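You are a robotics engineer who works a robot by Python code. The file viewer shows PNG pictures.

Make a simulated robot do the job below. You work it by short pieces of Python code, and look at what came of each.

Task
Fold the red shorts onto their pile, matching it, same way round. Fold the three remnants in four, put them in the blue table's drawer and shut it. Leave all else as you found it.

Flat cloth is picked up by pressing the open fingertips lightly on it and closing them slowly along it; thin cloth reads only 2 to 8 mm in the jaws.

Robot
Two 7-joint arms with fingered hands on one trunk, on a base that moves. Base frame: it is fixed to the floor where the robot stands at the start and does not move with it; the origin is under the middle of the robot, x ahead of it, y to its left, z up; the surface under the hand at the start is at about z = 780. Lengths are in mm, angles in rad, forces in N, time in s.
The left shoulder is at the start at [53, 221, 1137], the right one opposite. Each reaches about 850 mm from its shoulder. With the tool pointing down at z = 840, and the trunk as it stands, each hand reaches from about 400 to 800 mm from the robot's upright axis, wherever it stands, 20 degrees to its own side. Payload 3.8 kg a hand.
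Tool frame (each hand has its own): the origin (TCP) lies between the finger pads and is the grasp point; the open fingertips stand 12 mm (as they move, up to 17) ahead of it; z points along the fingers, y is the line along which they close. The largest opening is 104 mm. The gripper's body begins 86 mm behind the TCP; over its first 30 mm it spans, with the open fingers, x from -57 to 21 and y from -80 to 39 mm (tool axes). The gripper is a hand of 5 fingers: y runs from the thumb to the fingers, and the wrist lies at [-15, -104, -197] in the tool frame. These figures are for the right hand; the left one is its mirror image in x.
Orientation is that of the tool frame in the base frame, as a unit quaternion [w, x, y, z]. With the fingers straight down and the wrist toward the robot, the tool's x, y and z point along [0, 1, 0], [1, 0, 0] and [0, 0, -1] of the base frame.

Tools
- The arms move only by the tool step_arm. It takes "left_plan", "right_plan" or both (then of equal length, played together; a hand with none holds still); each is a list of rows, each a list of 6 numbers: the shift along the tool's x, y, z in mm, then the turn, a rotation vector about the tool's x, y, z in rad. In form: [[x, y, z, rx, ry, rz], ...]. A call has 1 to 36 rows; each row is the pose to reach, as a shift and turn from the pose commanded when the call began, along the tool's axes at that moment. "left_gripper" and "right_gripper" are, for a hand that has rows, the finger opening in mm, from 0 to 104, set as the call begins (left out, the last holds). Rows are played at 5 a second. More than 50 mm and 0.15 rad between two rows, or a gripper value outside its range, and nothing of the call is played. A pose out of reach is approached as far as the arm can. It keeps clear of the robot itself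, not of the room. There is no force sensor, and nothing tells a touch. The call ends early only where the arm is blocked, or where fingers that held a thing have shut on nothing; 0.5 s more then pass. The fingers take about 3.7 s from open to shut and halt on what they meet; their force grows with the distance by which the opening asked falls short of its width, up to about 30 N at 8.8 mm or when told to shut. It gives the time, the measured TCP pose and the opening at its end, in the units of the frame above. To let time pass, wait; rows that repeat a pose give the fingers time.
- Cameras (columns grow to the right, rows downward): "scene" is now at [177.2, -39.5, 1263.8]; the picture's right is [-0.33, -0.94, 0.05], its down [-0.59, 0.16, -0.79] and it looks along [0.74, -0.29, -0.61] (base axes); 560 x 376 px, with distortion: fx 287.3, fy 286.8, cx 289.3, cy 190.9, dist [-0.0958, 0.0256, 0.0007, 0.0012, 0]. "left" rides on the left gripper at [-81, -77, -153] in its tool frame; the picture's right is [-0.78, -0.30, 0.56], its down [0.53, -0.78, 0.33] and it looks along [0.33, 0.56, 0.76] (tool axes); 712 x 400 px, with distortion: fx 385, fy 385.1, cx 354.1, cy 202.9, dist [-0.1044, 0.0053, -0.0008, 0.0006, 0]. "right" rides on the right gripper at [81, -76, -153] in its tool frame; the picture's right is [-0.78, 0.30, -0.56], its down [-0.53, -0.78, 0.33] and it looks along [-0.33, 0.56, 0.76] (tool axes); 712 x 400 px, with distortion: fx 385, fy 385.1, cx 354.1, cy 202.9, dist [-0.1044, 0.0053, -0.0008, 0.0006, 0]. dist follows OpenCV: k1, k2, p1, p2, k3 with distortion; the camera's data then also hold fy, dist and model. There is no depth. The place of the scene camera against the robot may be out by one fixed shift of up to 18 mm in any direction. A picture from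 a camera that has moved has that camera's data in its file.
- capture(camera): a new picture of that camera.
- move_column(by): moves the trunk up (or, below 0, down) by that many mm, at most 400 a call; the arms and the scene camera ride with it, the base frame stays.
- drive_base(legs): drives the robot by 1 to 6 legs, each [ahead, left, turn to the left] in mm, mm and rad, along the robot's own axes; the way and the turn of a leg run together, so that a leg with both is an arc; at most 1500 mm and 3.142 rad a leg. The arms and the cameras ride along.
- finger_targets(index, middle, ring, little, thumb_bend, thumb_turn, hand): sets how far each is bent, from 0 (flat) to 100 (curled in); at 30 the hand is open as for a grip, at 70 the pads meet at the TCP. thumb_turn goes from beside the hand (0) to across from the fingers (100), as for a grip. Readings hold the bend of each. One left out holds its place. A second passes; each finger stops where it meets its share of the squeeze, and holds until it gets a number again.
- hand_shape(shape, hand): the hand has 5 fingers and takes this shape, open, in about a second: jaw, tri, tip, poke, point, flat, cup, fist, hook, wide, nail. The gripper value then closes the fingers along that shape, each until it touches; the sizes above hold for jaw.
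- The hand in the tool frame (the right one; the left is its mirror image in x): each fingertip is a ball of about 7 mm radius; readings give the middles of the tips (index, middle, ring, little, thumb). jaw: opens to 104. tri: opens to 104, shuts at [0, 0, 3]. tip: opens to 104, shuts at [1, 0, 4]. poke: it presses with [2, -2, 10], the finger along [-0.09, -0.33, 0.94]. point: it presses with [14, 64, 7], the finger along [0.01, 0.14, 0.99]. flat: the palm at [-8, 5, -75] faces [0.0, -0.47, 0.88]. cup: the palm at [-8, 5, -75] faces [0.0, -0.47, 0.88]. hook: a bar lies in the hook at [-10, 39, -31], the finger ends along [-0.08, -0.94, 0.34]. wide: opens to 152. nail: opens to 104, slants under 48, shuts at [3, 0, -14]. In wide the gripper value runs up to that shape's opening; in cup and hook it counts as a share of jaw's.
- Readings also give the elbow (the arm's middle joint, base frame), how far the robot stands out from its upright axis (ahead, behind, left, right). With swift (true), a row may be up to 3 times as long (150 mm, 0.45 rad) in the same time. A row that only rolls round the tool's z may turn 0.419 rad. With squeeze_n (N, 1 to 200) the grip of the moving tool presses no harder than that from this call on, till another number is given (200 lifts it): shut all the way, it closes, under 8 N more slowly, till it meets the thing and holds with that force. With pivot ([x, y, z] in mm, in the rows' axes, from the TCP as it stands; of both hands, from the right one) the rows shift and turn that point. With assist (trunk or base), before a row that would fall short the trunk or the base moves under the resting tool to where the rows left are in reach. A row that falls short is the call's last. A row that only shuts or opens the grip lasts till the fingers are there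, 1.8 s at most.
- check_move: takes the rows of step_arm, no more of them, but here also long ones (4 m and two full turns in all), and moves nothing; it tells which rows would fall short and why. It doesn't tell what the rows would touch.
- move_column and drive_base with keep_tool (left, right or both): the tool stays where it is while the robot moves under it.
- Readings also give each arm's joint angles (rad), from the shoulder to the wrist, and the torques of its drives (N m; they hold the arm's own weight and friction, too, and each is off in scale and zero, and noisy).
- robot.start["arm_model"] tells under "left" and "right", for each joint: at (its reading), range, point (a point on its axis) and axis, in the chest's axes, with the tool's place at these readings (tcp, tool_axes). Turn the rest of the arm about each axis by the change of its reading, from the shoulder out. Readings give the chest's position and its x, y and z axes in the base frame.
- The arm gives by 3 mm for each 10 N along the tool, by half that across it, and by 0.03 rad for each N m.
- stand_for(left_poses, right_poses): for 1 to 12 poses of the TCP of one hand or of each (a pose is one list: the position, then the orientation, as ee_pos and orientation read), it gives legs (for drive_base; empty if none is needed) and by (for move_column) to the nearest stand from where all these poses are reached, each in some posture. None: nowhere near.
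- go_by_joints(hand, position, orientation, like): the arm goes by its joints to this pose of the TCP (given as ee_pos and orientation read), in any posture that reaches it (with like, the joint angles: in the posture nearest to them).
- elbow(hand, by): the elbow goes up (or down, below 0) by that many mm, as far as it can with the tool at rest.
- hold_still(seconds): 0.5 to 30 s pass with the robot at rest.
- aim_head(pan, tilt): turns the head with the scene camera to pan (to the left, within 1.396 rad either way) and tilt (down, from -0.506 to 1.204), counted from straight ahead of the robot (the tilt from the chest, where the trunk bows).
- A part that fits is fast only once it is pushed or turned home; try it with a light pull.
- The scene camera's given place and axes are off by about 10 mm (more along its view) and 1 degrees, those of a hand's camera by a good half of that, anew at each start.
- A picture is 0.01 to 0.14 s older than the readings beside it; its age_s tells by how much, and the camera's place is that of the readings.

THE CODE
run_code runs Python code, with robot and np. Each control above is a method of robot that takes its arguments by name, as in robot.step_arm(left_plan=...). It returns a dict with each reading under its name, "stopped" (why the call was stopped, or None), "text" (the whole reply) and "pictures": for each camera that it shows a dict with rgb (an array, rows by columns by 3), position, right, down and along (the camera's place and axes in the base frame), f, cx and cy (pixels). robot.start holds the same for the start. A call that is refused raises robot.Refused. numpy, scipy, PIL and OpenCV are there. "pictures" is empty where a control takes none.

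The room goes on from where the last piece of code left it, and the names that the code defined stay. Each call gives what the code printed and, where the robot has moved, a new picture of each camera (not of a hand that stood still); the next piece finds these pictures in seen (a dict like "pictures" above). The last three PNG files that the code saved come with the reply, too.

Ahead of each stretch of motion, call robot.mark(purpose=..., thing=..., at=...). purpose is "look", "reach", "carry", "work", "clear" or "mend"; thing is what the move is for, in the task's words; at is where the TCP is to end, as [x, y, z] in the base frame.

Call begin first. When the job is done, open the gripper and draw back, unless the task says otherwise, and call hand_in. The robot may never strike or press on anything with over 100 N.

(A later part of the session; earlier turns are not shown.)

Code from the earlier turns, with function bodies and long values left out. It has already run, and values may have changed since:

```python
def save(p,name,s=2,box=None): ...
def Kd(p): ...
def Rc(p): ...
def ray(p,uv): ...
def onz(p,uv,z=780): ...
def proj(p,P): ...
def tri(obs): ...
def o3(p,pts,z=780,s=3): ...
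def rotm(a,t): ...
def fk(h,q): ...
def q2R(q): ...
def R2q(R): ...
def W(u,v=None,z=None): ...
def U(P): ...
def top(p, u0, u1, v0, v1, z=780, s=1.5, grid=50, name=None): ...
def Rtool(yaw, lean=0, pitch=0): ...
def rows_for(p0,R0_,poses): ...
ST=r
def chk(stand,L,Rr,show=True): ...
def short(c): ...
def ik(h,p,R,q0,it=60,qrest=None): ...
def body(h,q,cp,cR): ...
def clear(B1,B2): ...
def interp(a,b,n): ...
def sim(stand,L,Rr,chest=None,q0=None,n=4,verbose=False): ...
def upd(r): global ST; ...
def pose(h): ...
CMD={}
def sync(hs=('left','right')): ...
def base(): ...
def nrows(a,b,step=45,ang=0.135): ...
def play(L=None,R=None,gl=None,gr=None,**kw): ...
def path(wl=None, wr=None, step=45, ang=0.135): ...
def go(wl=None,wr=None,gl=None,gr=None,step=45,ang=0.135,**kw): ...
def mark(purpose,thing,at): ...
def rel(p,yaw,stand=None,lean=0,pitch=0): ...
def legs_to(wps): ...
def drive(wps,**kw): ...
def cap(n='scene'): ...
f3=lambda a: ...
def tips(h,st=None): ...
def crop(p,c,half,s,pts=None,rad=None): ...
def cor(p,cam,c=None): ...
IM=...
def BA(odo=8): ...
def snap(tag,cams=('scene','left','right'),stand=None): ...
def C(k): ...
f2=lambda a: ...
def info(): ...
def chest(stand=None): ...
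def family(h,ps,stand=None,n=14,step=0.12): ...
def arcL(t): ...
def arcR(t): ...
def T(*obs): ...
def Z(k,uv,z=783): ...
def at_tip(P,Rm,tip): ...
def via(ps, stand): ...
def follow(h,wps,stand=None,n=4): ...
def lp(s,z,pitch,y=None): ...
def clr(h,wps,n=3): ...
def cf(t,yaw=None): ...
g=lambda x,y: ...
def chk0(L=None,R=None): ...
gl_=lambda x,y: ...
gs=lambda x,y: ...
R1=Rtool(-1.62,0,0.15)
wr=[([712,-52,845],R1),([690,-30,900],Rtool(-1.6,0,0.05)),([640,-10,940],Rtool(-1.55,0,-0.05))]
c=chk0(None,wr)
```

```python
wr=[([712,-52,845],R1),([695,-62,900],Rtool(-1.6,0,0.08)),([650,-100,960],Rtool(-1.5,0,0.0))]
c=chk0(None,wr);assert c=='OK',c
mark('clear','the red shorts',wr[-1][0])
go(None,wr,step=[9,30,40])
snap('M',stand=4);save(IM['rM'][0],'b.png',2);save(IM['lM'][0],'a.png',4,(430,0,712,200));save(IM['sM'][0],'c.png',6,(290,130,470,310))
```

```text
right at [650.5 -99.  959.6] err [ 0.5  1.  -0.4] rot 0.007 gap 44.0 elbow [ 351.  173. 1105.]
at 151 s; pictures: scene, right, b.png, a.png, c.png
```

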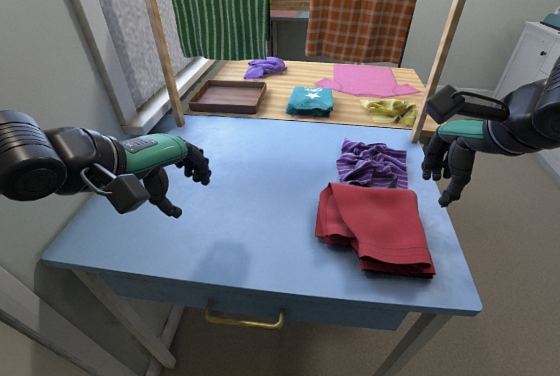

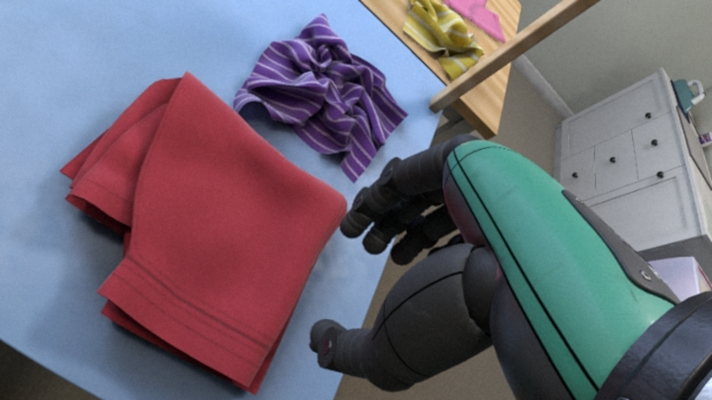

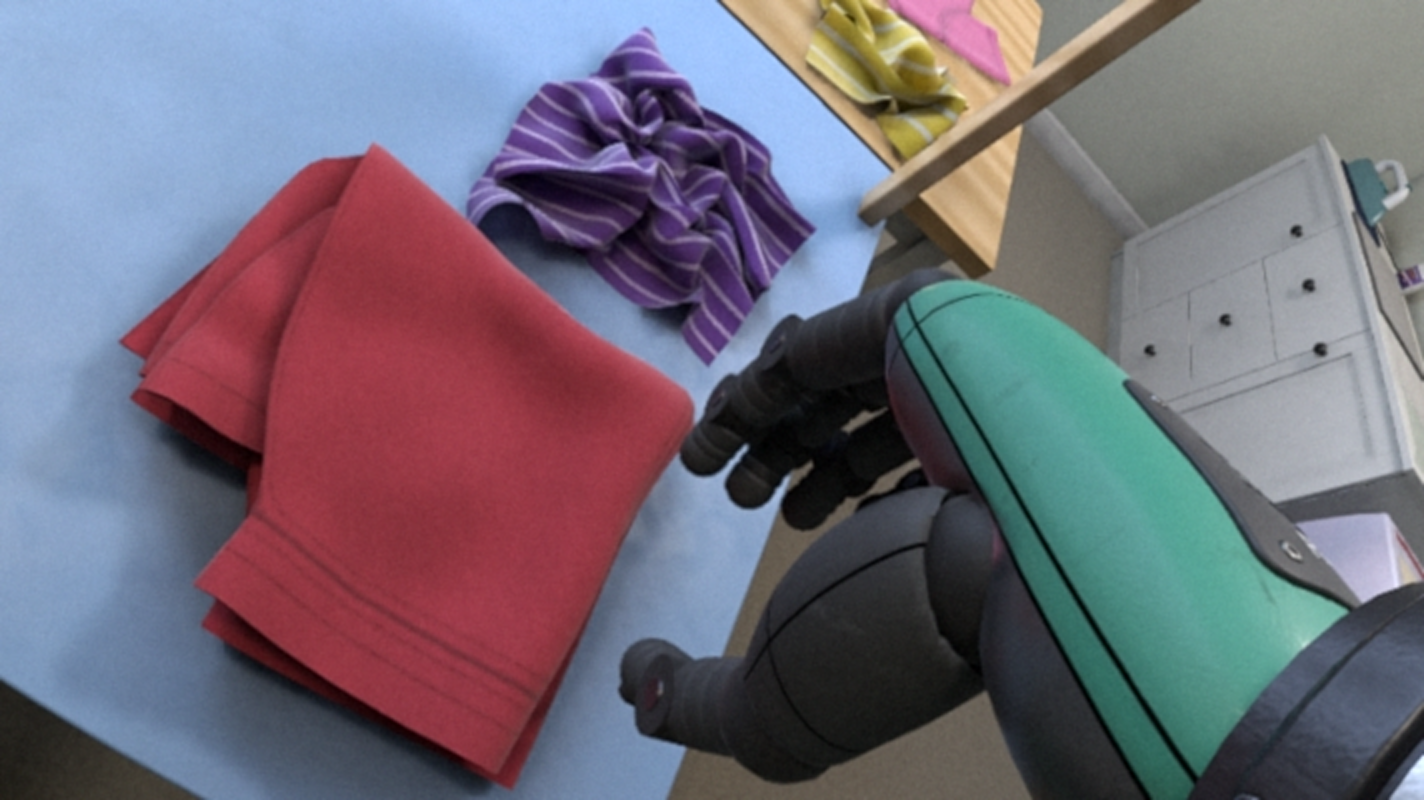

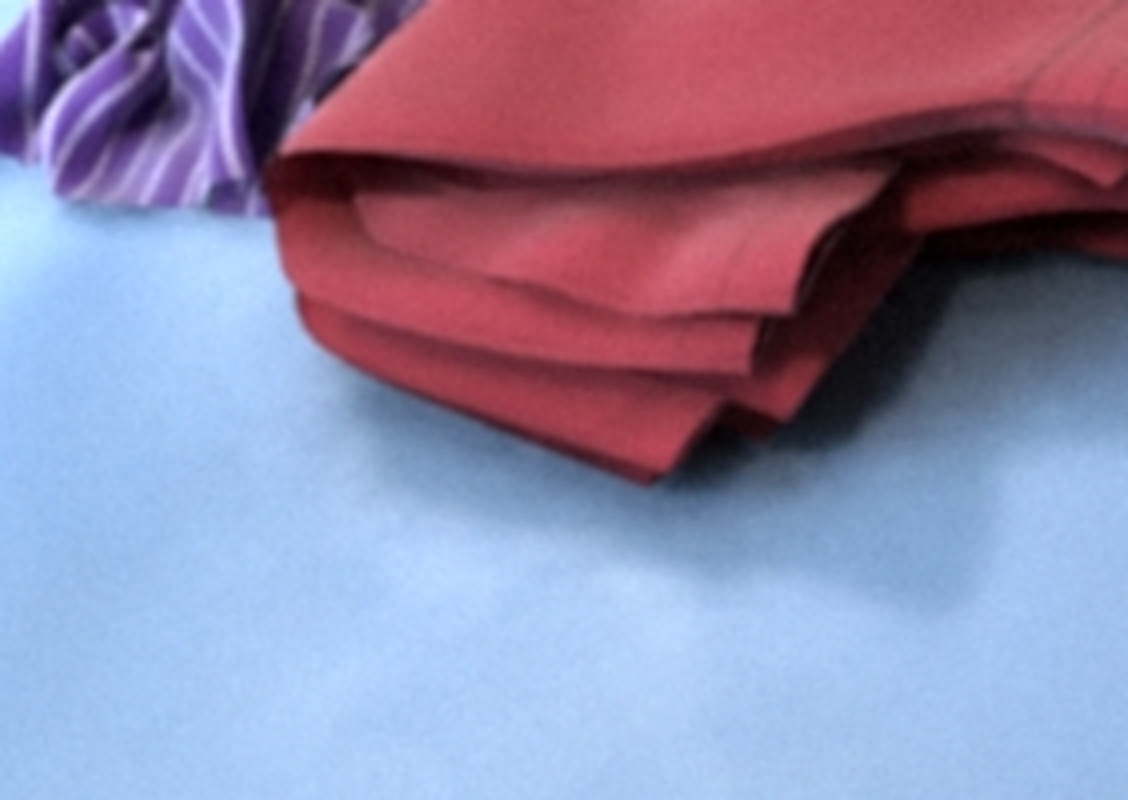

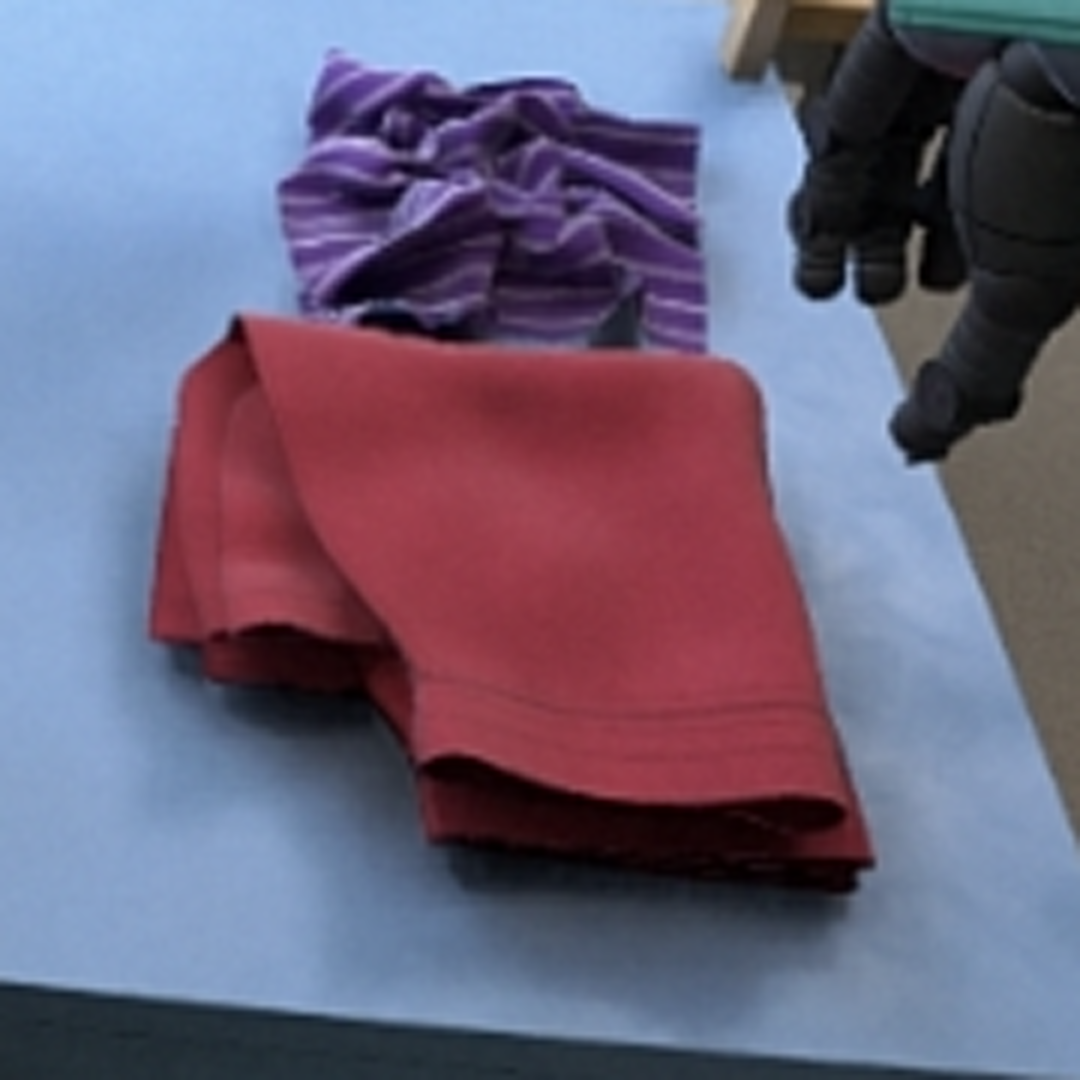

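```python
SD=np.array([700,575,-1.45])
Rh=Rtool(-np.pi/2-0.012,0,-0.9)
hp=np.array([940,32,710.])
ws=[(hp+[0,70,55],Rh),(hp+[0,-5,-4],Rh),(hp+[0,130,-4],Rh),(hp+[0,255,-4],Rh)]
follow('left',ws,SD)
mark('reach',"the blue table's drawer",hp)
drive([tuple(SD)])
upd(robot.aim_head(pan=0.25,tilt=0.62))
print(pose('right')[0],pose('left')[0],U(ST['left_elbow']),U(ST['right_elbow']))
print(chk0(ws,None));follow('left',ws)
snap('N',stand=5);save(IM['sN'][0],'c.png',3)
```

```text
[940. 102. 765.] e 0 elbow [1024.  636.  876.] wrist [958. 321. 806.] [-0.24  0.41 -0.24  1.93 -1.72 -0.24  2.01]
[940.  27. 706.] e 0 elbow [1037.  543.  867.] wrist [958. 246. 747.] [ 0.12  0.44 -0.48  1.5  -1.91 -0.39  2.34]
[940. 162. 706.] e 0 elbow [1072.  647.  904.] wrist [958. 381. 747.] [-0.29  0.62 -0.44  1.83 -1.94 -0.57  2.36]
[940. 287. 706.] e 0 elbow [1102.  706.  966.] wrist [958. 506. 747.] [-0.64  0.78 -0.45  1.97 -2.06 -0.85  2.45]
base [701.11 566.09  -1.45] stands out [570.0, 380.0, 520.0, 580.0]
[467.08  86.42 959.4 ] [845.01  75.6  939.6 ] [1164.1   416.64 1020.8 ] [ 210.19  398.52 1105.1 ]
OK
[940. 102. 765.] e 0 elbow [1038.  632.  881.] wrist [958. 321. 806.] [-0.24  0.46 -0.27  1.94 -1.68 -0.29  2.  ]
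[940.  27. 706.] e 0 elbow [1042.  541.  868.] wrist [958. 246. 747.] [ 0.11  0.45 -0.49  1.52 -1.88 -0.4   2.32]
[940. 162. 706.] e 0 elbow [1078.  643.  907.] wrist [958. 381. 747.] [-0.3   0.64 -0.46  1.84 -1.92 -0.59  2.35]
[940. 287. 706.] e 0 elbow [1107.  699.  968.] wrist [958. 506. 747.] [-0.64  0.8  -0.47  1.97 -2.05 -0.88  2.44]
at 155 s; pictures: scene, right, left, c.png
```

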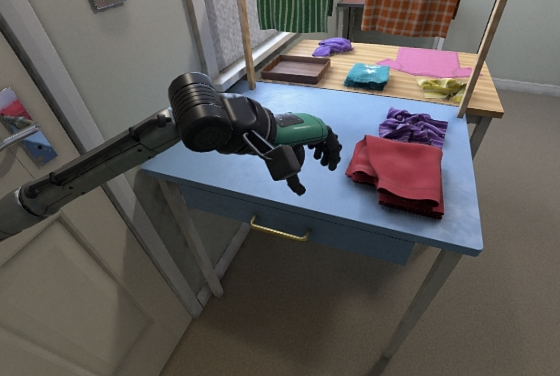

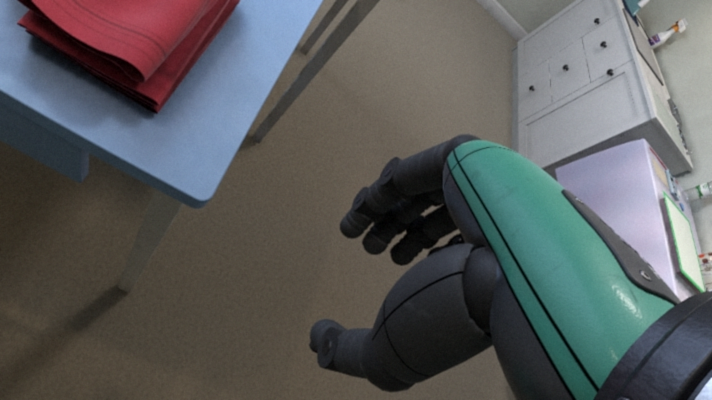

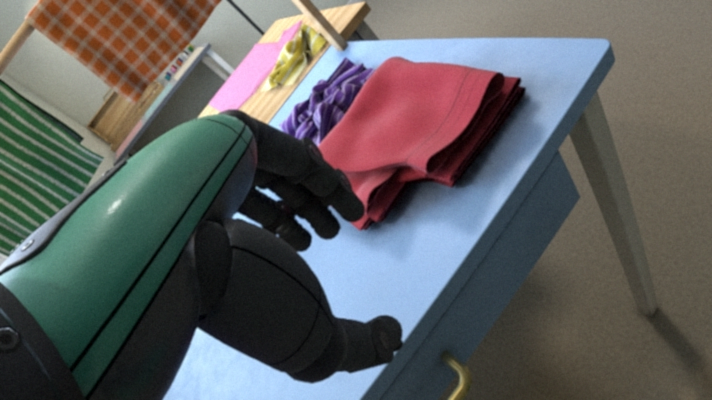

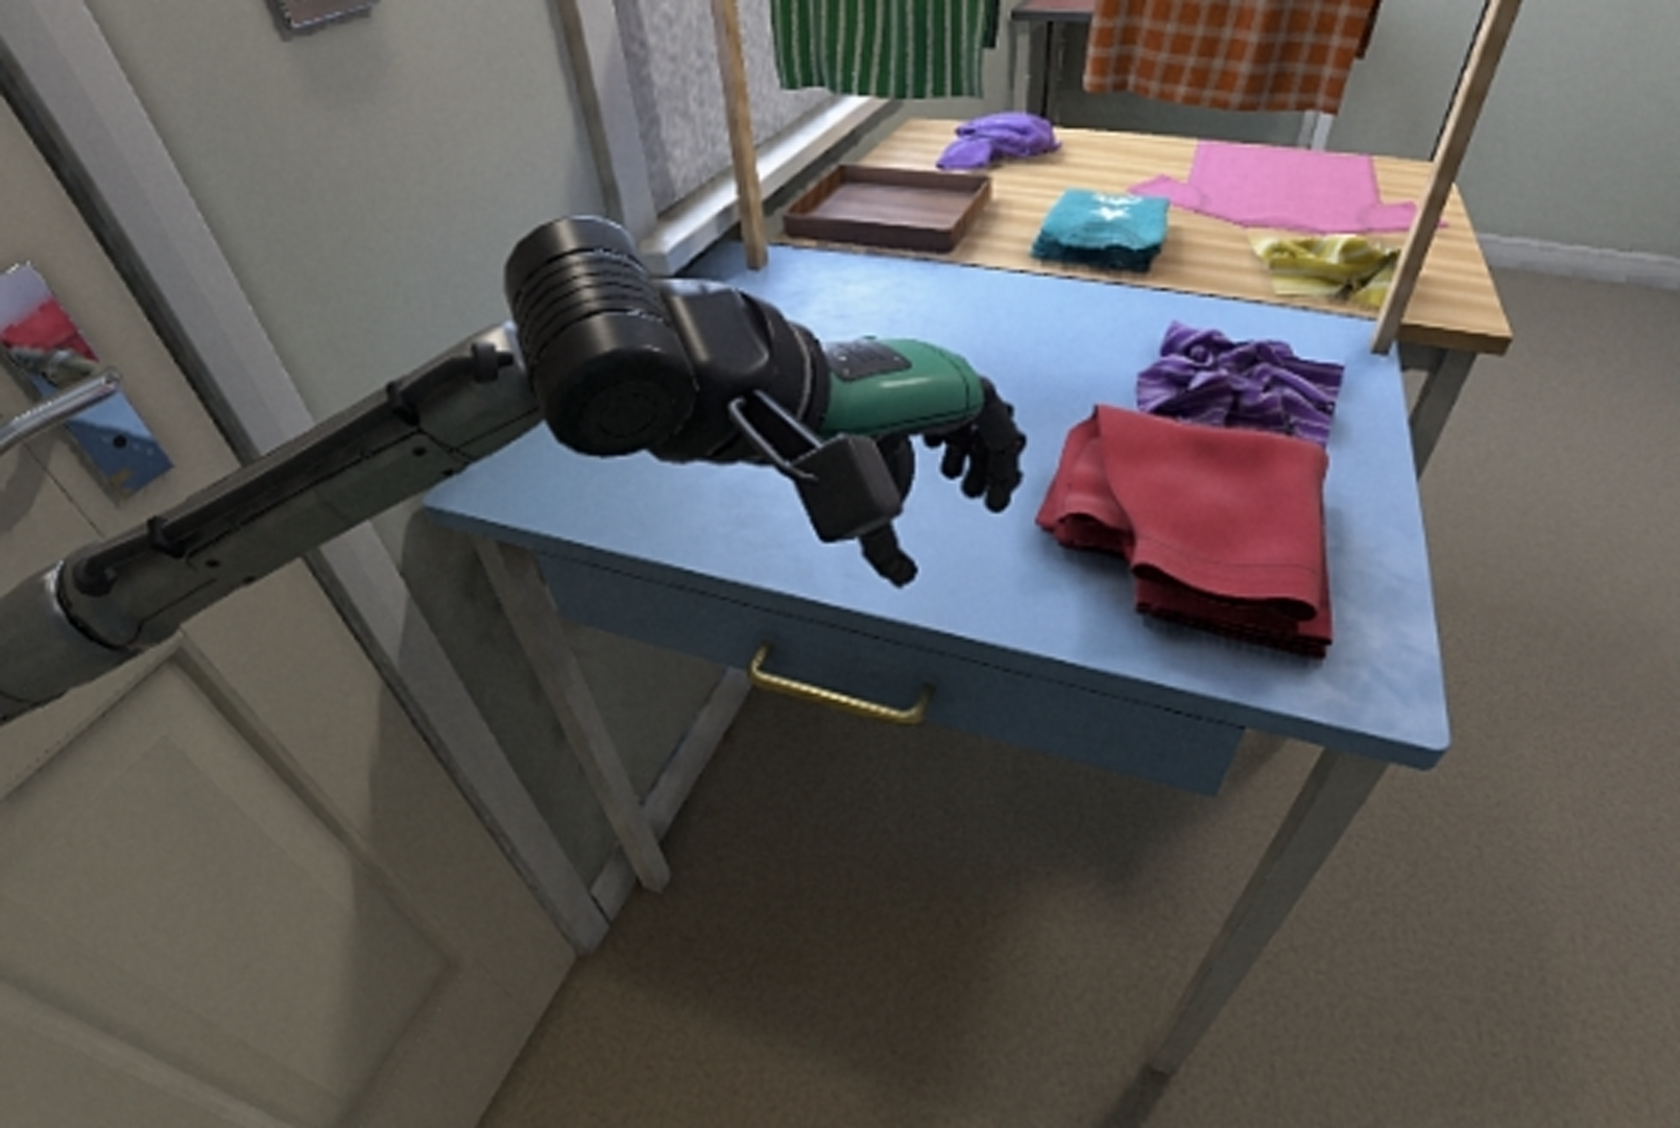

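```python
wl=[([895,118,860],Rtool(-1.85,0,-0.58)),([938,92,758],Rh)]
c=chk0(wl,None);assert c=='OK',c
go(wl,None,gl=32,step=40,ang=0.12)
snap('O',stand=5);save(IM['lO'][0],'a.png',2);print(ST['left_joint angles'],ST['left_fingertips'])
```

```text
left at [938.2  91.  758.2] err [ 0.2 -1.   0.2] rot 0.005 gap 31.4 elbow [1042.  619.  879.]
[-0.187, 0.471, -0.309, 1.894, -1.665, -0.311, 2.011] [[-6.4, 23.3, 4.8], [11.0, 23.3, 3.2], [28.0, 22.7, 0.1], [42.4, 25.1, -11.6], [-0.3, -22.9, 3.2]]
at 157 s; pictures: scene, left, a.png
```

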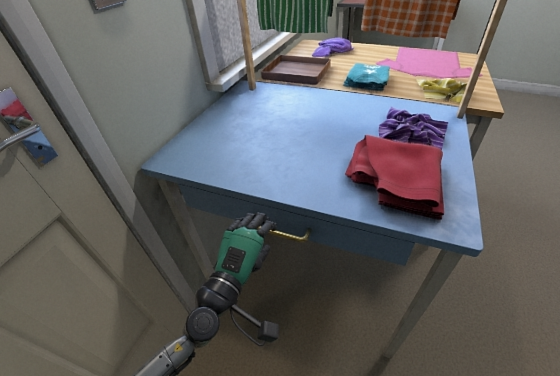

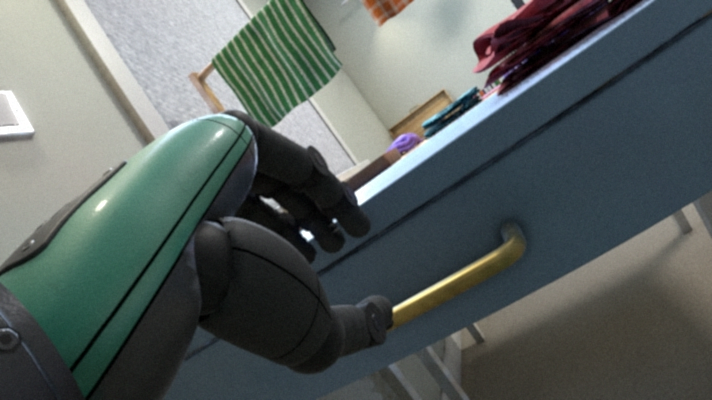

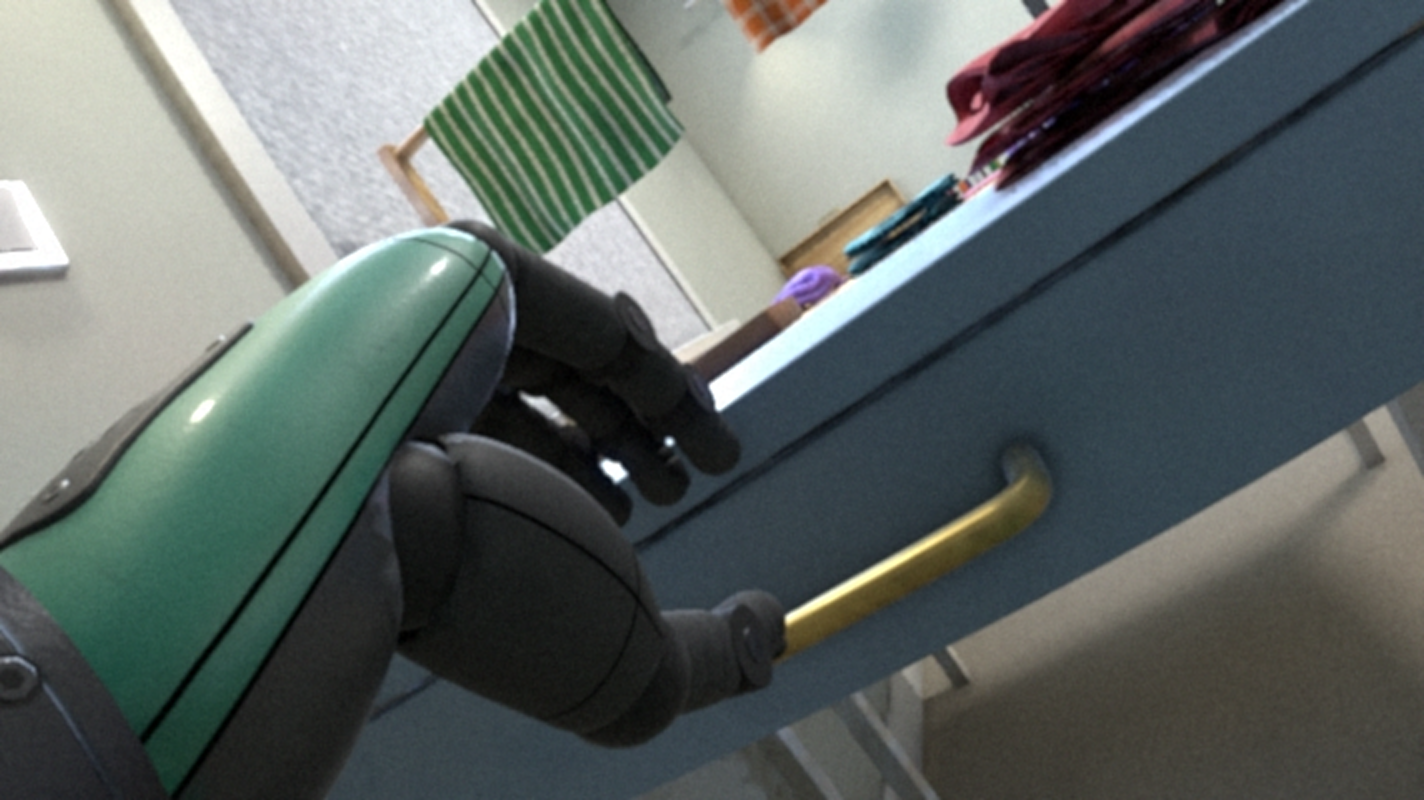

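```python
def line_vz(obs,slope=-0.012,u0=940):
    A=[];b=[];d=np.array([1,slope,0.])
    for k,uv in obs:
        p=C(k);r=U(ray(p,uv)[0]);o=U(p['position']);n=np.cross(d,r);n/=np.linalg.norm(n)
        A.append(n[1:]);b.append(n@(o-[u0,0,0]))
    x=np.linalg.lstsq(np.array(A),np.array(b),rcond=None)[0];return x,np.array(A)@x-b
print('bar',line_vz([('lO',f2((800,634))),('lO',f2((960,541))),('sN',f3((790,686))),('sN',f3((880,712))),('sH',f3((700,967))),('l0',(395,106)),('sd',f3((990,993)))]))
print('foot',T(('lO',f2((1018,463))),('sN',f3((927,690))),('sH',f3((843,932))),('sd',f3((1102,1024)))))
print('top edge',line_vz([('lO',f2((760,383))),('lO',f2((1100,132))),('sN',f3((900,619))),('sH',f3((800,872))),('l0',(500,197))]))
print('drawer bottom right',T(('sN',f3((1217,795))),('sH',f3((1187,992))),('lN',(580,198))),'left',T(('sH',f3((345,883))),('ld',(385,134))))
```

```text
bar (array([ 33.1 , 707.17]), array([-1.11,  0.25,  0.4 , -0.77, -0.31, -1.39,  2.54]))
foot (array([878.4,   4.4, 708.9]), [1.0, 0.7, 3.0, 2.6])
top edge (array([  5.76, 780.66]), array([-3.74, -0.24,  3.  ,  4.71, -6.22]))
drawer bottom right (array([649.4,  -0.6, 656.1]), [2.7, 0.3, 2.9]) left (array([1247. ,  -10.1,  662.2]), [1.1, 1.1])
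at 157 s; pictures: none, as the robot has not moved
```

```python
Rh=Rtool(-np.pi/2-0.012,0,-1.0);hg=np.array([938,28,705.]);zt=Rh[:,2]
wl=[(hg-45*zt,Rh),(hg,Rh)]
c=chk0(wl+[(hg+[3,250,0],Rh)],None);assert c=='OK',c
mark('reach',"the blue table's drawer",hg)
go(wl,None,gl=27,step=[25,12])
snap('P',('left',),stand=5);save(IM['lP'][0],'a.png',2)
mark('work',"the blue table's drawer",hg+[3,250,0])
play([(hg,Rh)]*4,None,gl=0);print(ST['left_bend'],ST['left_joint torques'])
go([(hg+[0.4,35,0],Rh)],None,step=7);print(ST['left_bend'],ST['left_joint torques'])
```

```text
left at [937.5  27.4 705.5] err [-0.5 -0.6  0.5] rot 0.002 gap 27.8 elbow [1051.  529.  873.]
left at [938.1  26.6 702.5] err [ 0.1 -1.4 -2.5] rot 0.013 gap 1.1 elbow [1052.  527.  873.]
[72.0, 73.0, 72.0, 70.0, 68.0, 100.0] [13.48, 1.38, 7.29, 9.07, -0.95, -2.28, 0.48]
left at [938.5  54.9 702.8] err [ 0.1 -8.1 -2.2] rot 0.008 gap 0.2 elbow [1057.  553.  875.]
[72.0, 72.0, 71.0, 70.0, 68.0, 100.0] [6.75, 2.37, 5.22, 8.85, -1.11, -2.4, 0.43]
at 163 s; pictures: scene, left, a.png
```

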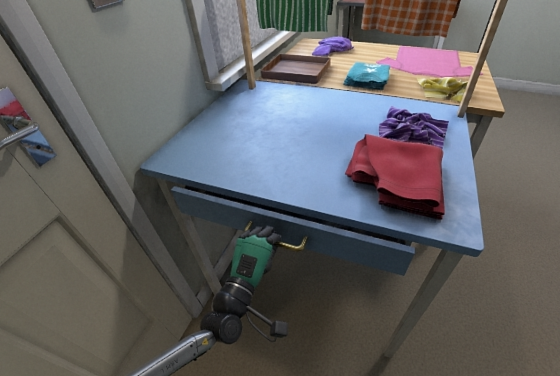

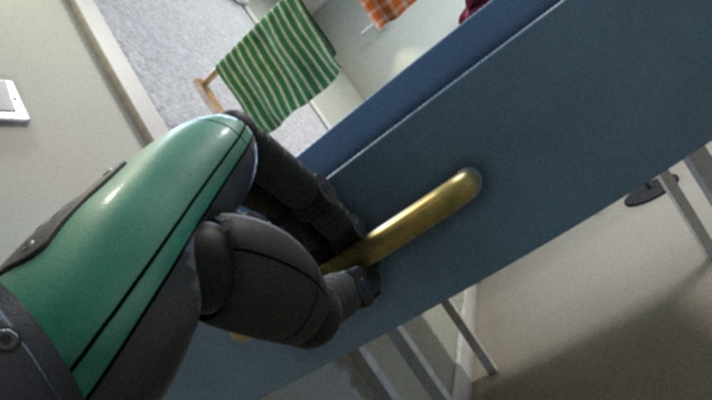

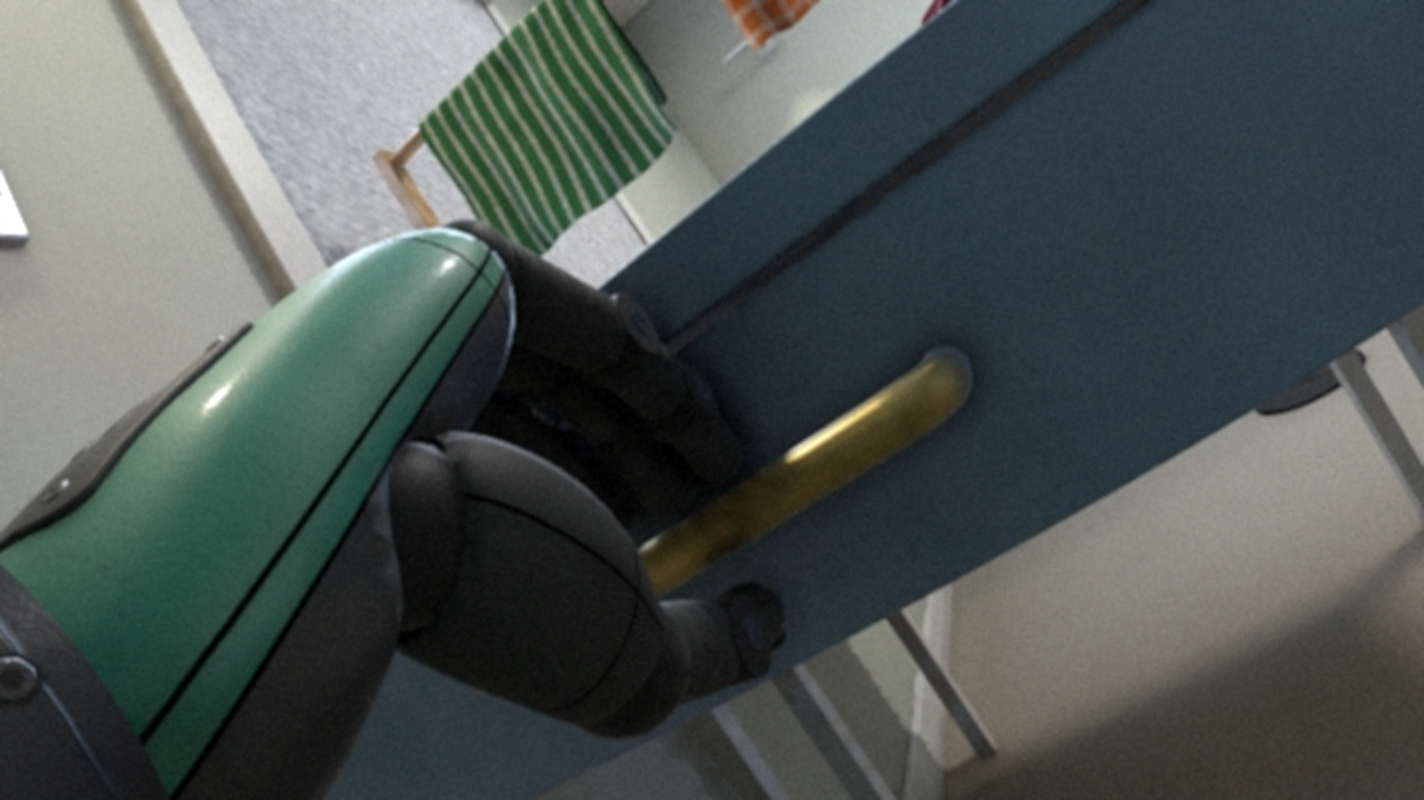

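```python
go([(hg+[2,160,-2],Rh)],None,step=14);print(ST['left_joint torques'])
e=pose('left')[0][1]-CMD['left'][0][1]
if e>-11 and not ST.get('stopped'):
    go([(hg+[2.6,215,-2],Rh)],None,step=9);print(ST['left_joint torques'])
snap('Q',stand=5);save(IM['sQ'][0],'a.png',3)
```

```text
left at [941.  179.3 703. ] err [ 1.  -8.7  0. ] rot 0.009 gap 0.0 elbow [1088.  637.  913.]
[0.5, 2.91, 2.45, 7.0, -1.23, -2.01, 0.43]
left at [942.  233.9 703.3] err [ 1.4 -9.1  0.3] rot 0.008 gap 0.0 elbow [1102.  663.  936.]
[-2.01, 2.8, 0.8, 6.69, -1.56, -1.98, 0.49]
at 167 s; pictures: scene, left, a.png
```

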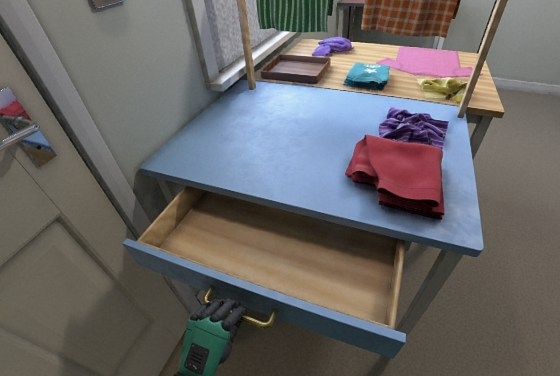

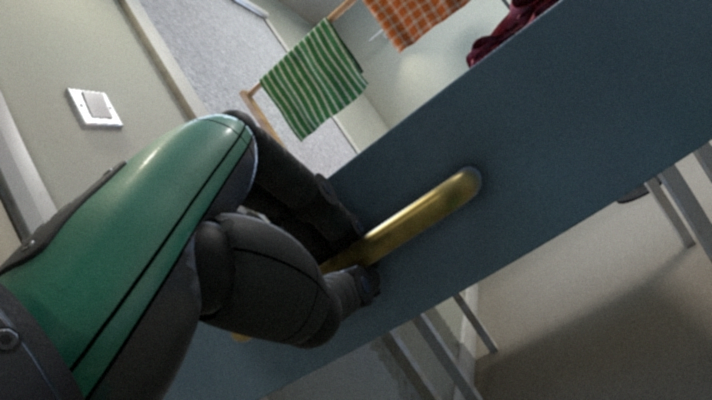

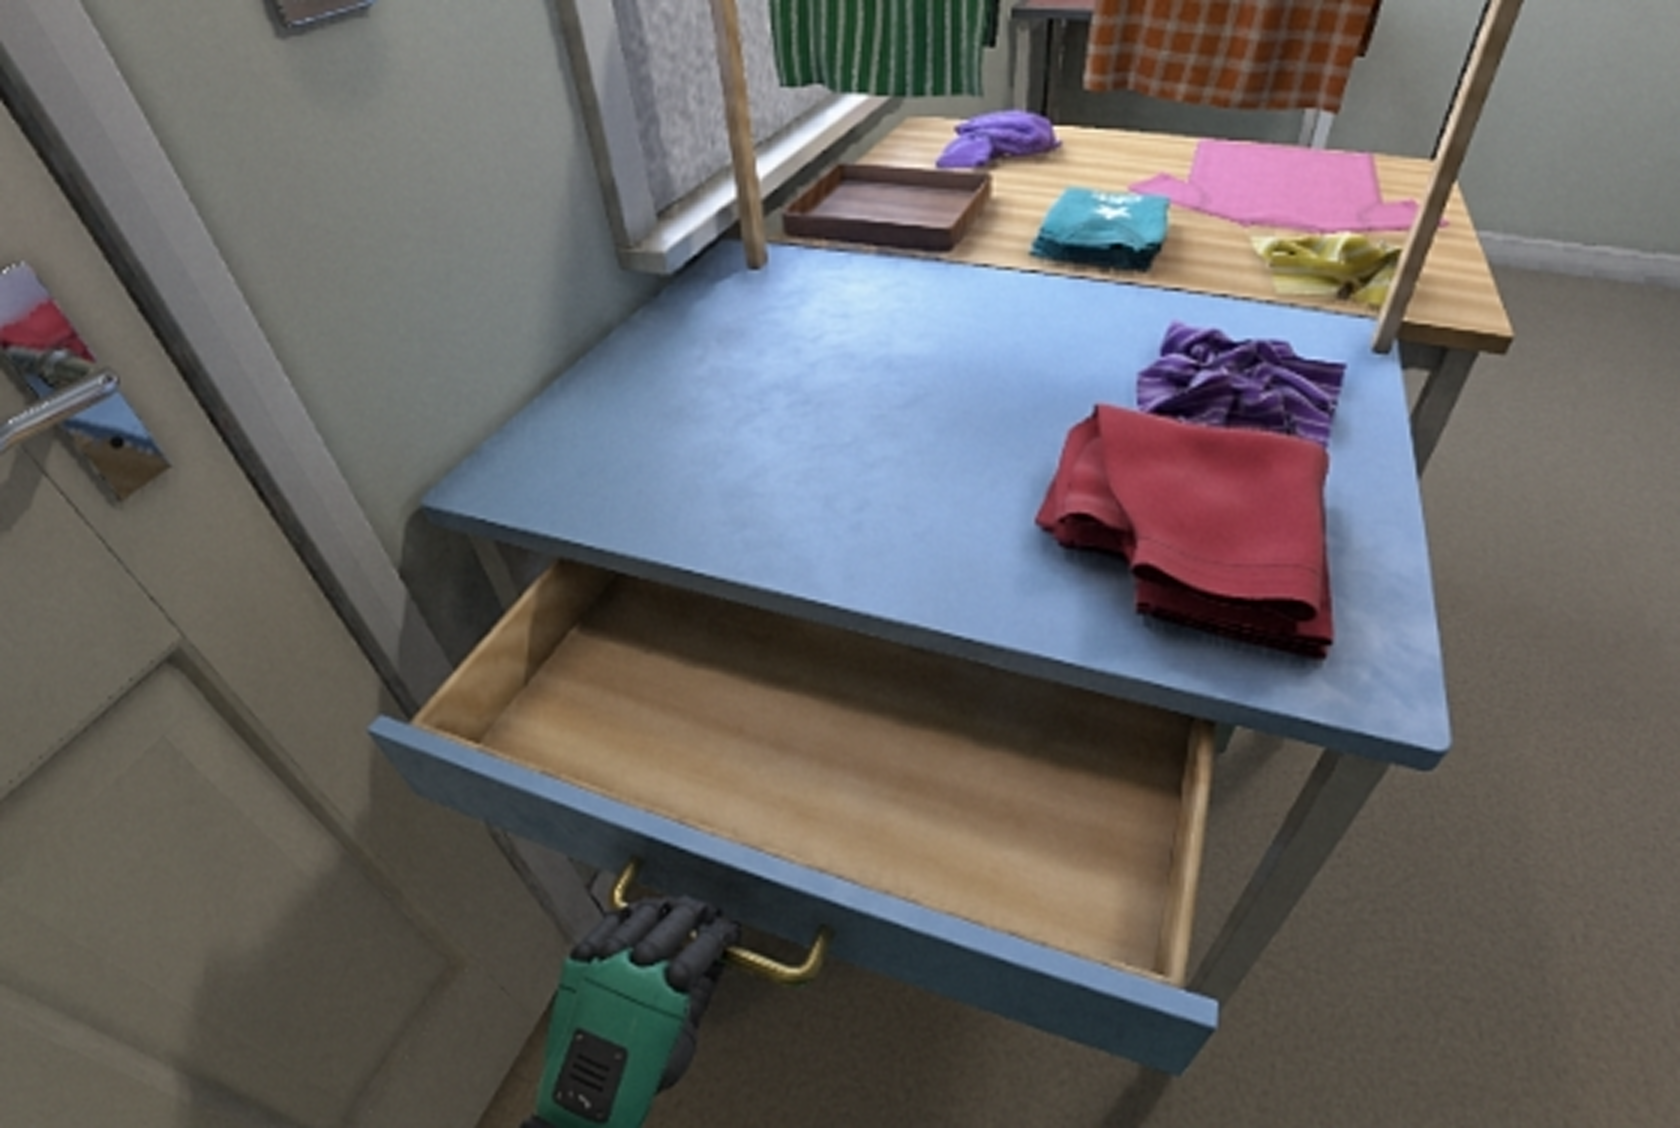

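```python
import inspect
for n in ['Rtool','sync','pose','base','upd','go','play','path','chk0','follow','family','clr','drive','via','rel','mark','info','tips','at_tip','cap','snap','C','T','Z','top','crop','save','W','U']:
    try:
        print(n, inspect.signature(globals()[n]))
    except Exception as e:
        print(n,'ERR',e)
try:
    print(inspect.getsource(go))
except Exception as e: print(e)
print(CMD)
print(ST.keys())
info()
snap('R0',['scene','left'])
save(IM['sR0'],'a.png',2)
save(IM['lR0'],'b.png',2)
```

```text
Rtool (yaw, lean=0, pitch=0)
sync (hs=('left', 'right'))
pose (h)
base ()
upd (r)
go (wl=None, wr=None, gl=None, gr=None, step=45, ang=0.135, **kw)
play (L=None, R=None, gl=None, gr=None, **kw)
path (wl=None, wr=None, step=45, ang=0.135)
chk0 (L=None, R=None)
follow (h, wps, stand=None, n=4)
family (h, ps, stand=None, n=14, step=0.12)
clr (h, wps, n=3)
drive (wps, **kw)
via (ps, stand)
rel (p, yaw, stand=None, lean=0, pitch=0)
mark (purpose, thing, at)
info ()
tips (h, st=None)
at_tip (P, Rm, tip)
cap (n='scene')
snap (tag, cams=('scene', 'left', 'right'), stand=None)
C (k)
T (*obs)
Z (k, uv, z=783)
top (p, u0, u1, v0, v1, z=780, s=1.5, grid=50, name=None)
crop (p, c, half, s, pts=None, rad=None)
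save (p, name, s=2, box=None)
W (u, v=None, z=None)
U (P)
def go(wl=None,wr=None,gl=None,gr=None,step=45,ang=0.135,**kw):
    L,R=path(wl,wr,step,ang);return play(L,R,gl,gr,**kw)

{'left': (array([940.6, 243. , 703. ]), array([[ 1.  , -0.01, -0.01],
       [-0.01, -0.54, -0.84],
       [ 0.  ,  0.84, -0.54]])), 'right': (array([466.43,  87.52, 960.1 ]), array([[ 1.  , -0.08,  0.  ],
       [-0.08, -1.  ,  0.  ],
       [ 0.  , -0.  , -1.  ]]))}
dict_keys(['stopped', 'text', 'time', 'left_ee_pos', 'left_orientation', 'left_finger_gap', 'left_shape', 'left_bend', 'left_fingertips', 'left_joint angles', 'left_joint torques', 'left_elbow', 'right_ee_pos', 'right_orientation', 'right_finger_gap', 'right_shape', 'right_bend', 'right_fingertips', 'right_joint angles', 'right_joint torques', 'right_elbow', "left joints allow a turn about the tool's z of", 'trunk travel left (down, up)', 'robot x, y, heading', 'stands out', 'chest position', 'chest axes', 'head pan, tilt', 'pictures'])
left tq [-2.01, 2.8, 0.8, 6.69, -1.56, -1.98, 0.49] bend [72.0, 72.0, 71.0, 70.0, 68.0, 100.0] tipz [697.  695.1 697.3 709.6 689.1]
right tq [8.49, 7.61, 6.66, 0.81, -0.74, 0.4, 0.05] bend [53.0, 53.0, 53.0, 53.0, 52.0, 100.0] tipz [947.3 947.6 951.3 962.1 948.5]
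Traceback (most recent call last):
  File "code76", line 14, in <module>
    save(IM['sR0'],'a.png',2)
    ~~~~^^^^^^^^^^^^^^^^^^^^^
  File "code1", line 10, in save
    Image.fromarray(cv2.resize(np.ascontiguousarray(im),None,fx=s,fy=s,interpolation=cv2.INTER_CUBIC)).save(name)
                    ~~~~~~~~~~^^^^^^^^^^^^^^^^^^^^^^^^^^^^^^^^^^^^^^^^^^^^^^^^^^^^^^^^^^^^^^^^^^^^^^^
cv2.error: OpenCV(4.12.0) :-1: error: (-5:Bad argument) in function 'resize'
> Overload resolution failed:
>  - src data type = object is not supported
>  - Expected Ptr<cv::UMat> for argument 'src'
at 167 s; pictures: none, as the robot has not moved
```

```python
save(IM['sR0'][0],'a.png',2)
save(IM['lR0'][0],'b.png',2)
print(base(), ST['stands out'], ST['head pan, tilt'], ST['chest position'], ST['trunk travel left (down, up)'])
print(list(IM.keys()))
print(ST['left_joint angles'],ST['right_joint angles'],U(ST['left_elbow']),U(ST['right_elbow']))
```

```text
[701.2  565.98  -1.45] [520.0, 380.0, 490.0, 580.0] [0.248, 0.621] [616.9, 646.4, 1143.2] [-216.0, 240.0]
['s0', 'r0', 'l0', 'sc', 'sd', 'rd', 'ld', 'se', 're', 'le', 'sf', 'lf', 'rf', 'sg', 'lg', 'rg', 'sh', 'lh', 'rh', 'si', 'li', 'ri', 'sj', 'lj', 'rj', 'sk', 'lk', 'rk', 'sl', 'll', 'rl', 'sm', 'lm', 'rm', 'sn', 'ln', 'rn', 'so', 'lo', 'ro', 'sp', 'lp', 'rp', 'sq', 'lq', 'rq', 'sr', 'lr', 'rr', 'ss', 'ls', 'rs', 'st', 'lt', 'rt', 'su', 'lu', 'ru', 'sv', 'lv', 'rv', 'sw', 'lw', 'rw', 'sx', 'lx', 'rx', 'sy', 'ly', 'ry', 'sz', 'lz', 'rz', 'sA', 'lA', 'rA', 'sB', 'lB', 'rB', 'sC', 'lC', 'rC', 'sD', 'lD', 'rD', 'sE', 'lE', 'rE', 'sF', 'lF', 'rF', 'sG', 'lG', 'rG', 'sH', 'lH', 'rH', 'sI', 'lI', 'rI', 'sJ', 'lJ', 'rJ', 'sK', 'lK', 'rK', 'sL', 'lL', 'rL', 'sM', 'lM', 'rM', 'sN', 'lN', 'rN', 'sO', 'lO', 'rO', 'lP', 'sQ', 'lQ', 'rQ', 'sR0', 'lR0']
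[-0.415, 0.759, -0.571, 1.831, -2.073, -0.913, 2.494] [0.836, 1.41, -0.583, 2.33, 1.0, -1.407, 1.049] [1102.08  662.8   936.  ] [ 210.08  398.43 1105.  ]
at 167 s; pictures: a.png, b.png
```

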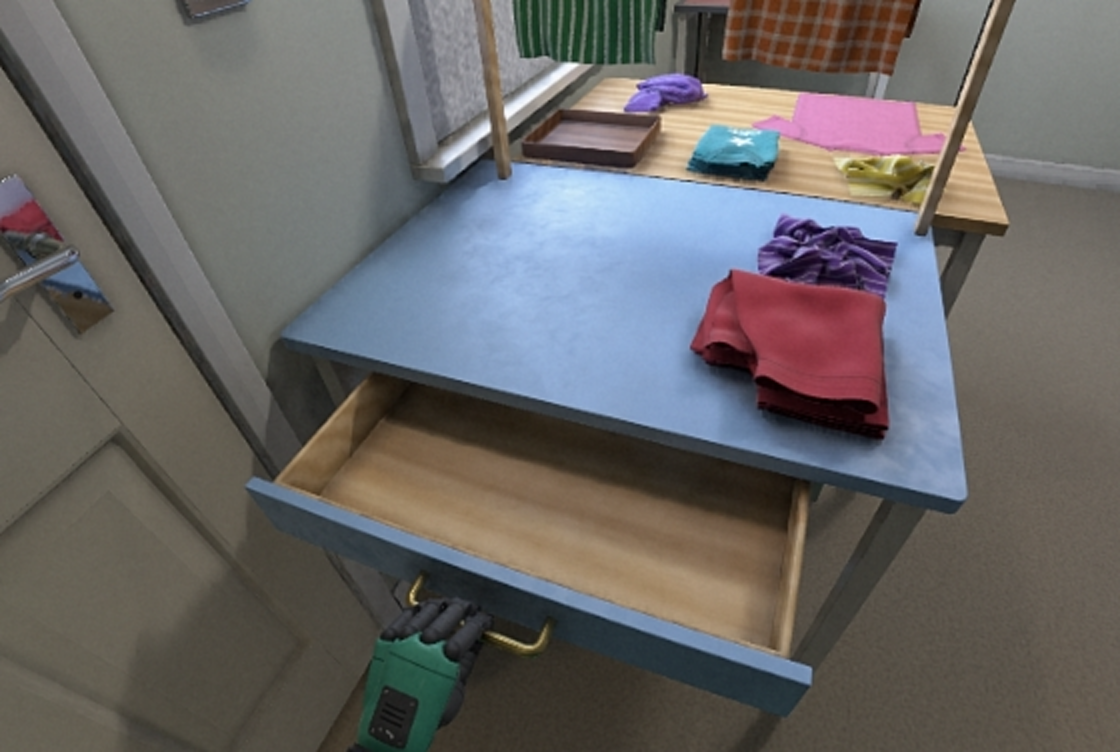

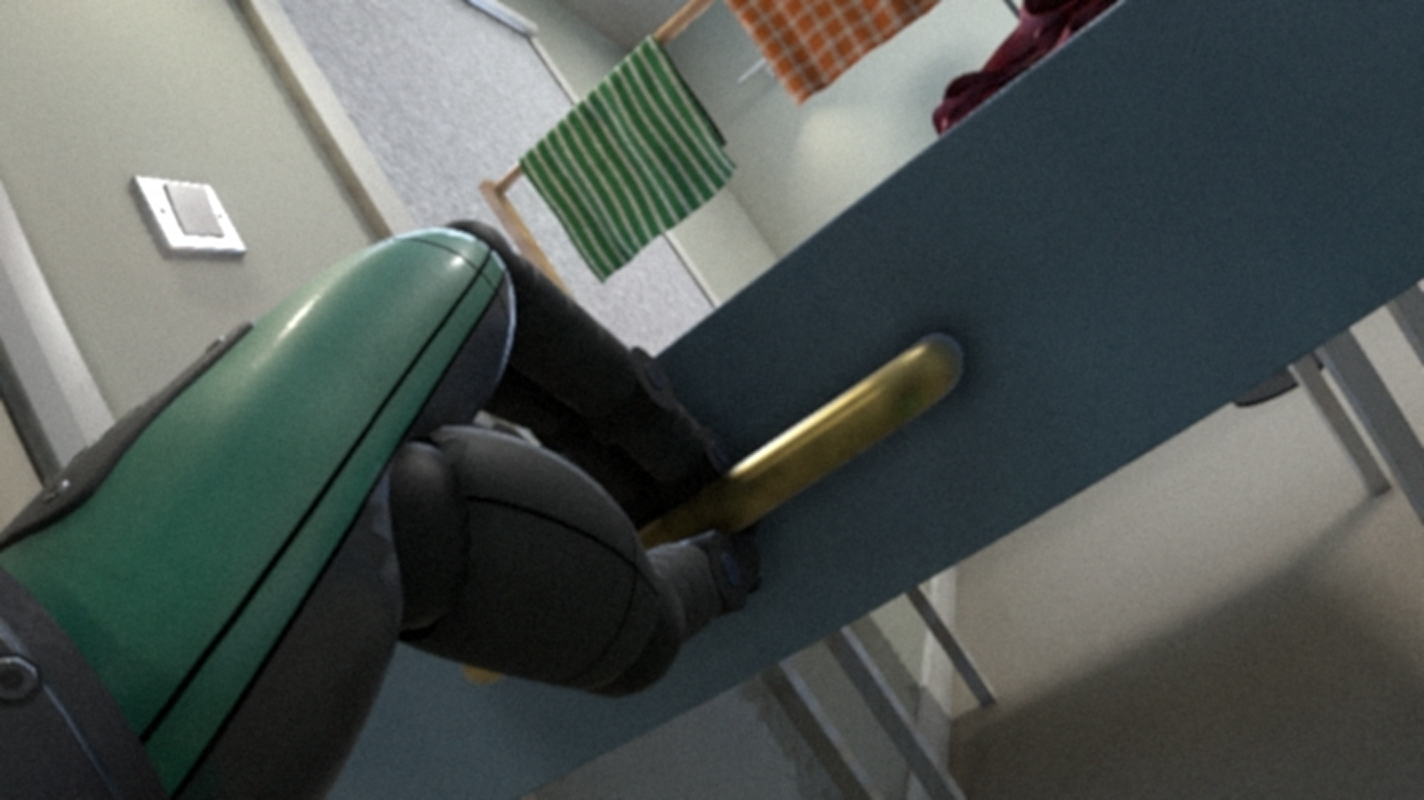

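```python
save(IM['s0'][0],'a.png',2)
save(IM['sc'][0],'b.png',2)
save(IM['r0'][0],'c.png',2)
for uv in [(277,480),(375,375),(325,495),(405,383),(781,652),(795,480),(250,478),(812,668),(810,483)]:
    print(uv,[Z('sR0',f2(*uv) if True else uv,z) for z in (668,740,750)])
```

```text
Traceback (most recent call last):
  File "code79", line 5, in <module>
    print(uv,[Z('sR0',f2(*uv) if True else uv,z) for z in (668,740,750)])
                      ~~^^^^^
TypeError: <lambda>() takes 1 positional argument but 2 were given
at 167 s; pictures: a.png, b.png, c.png
```

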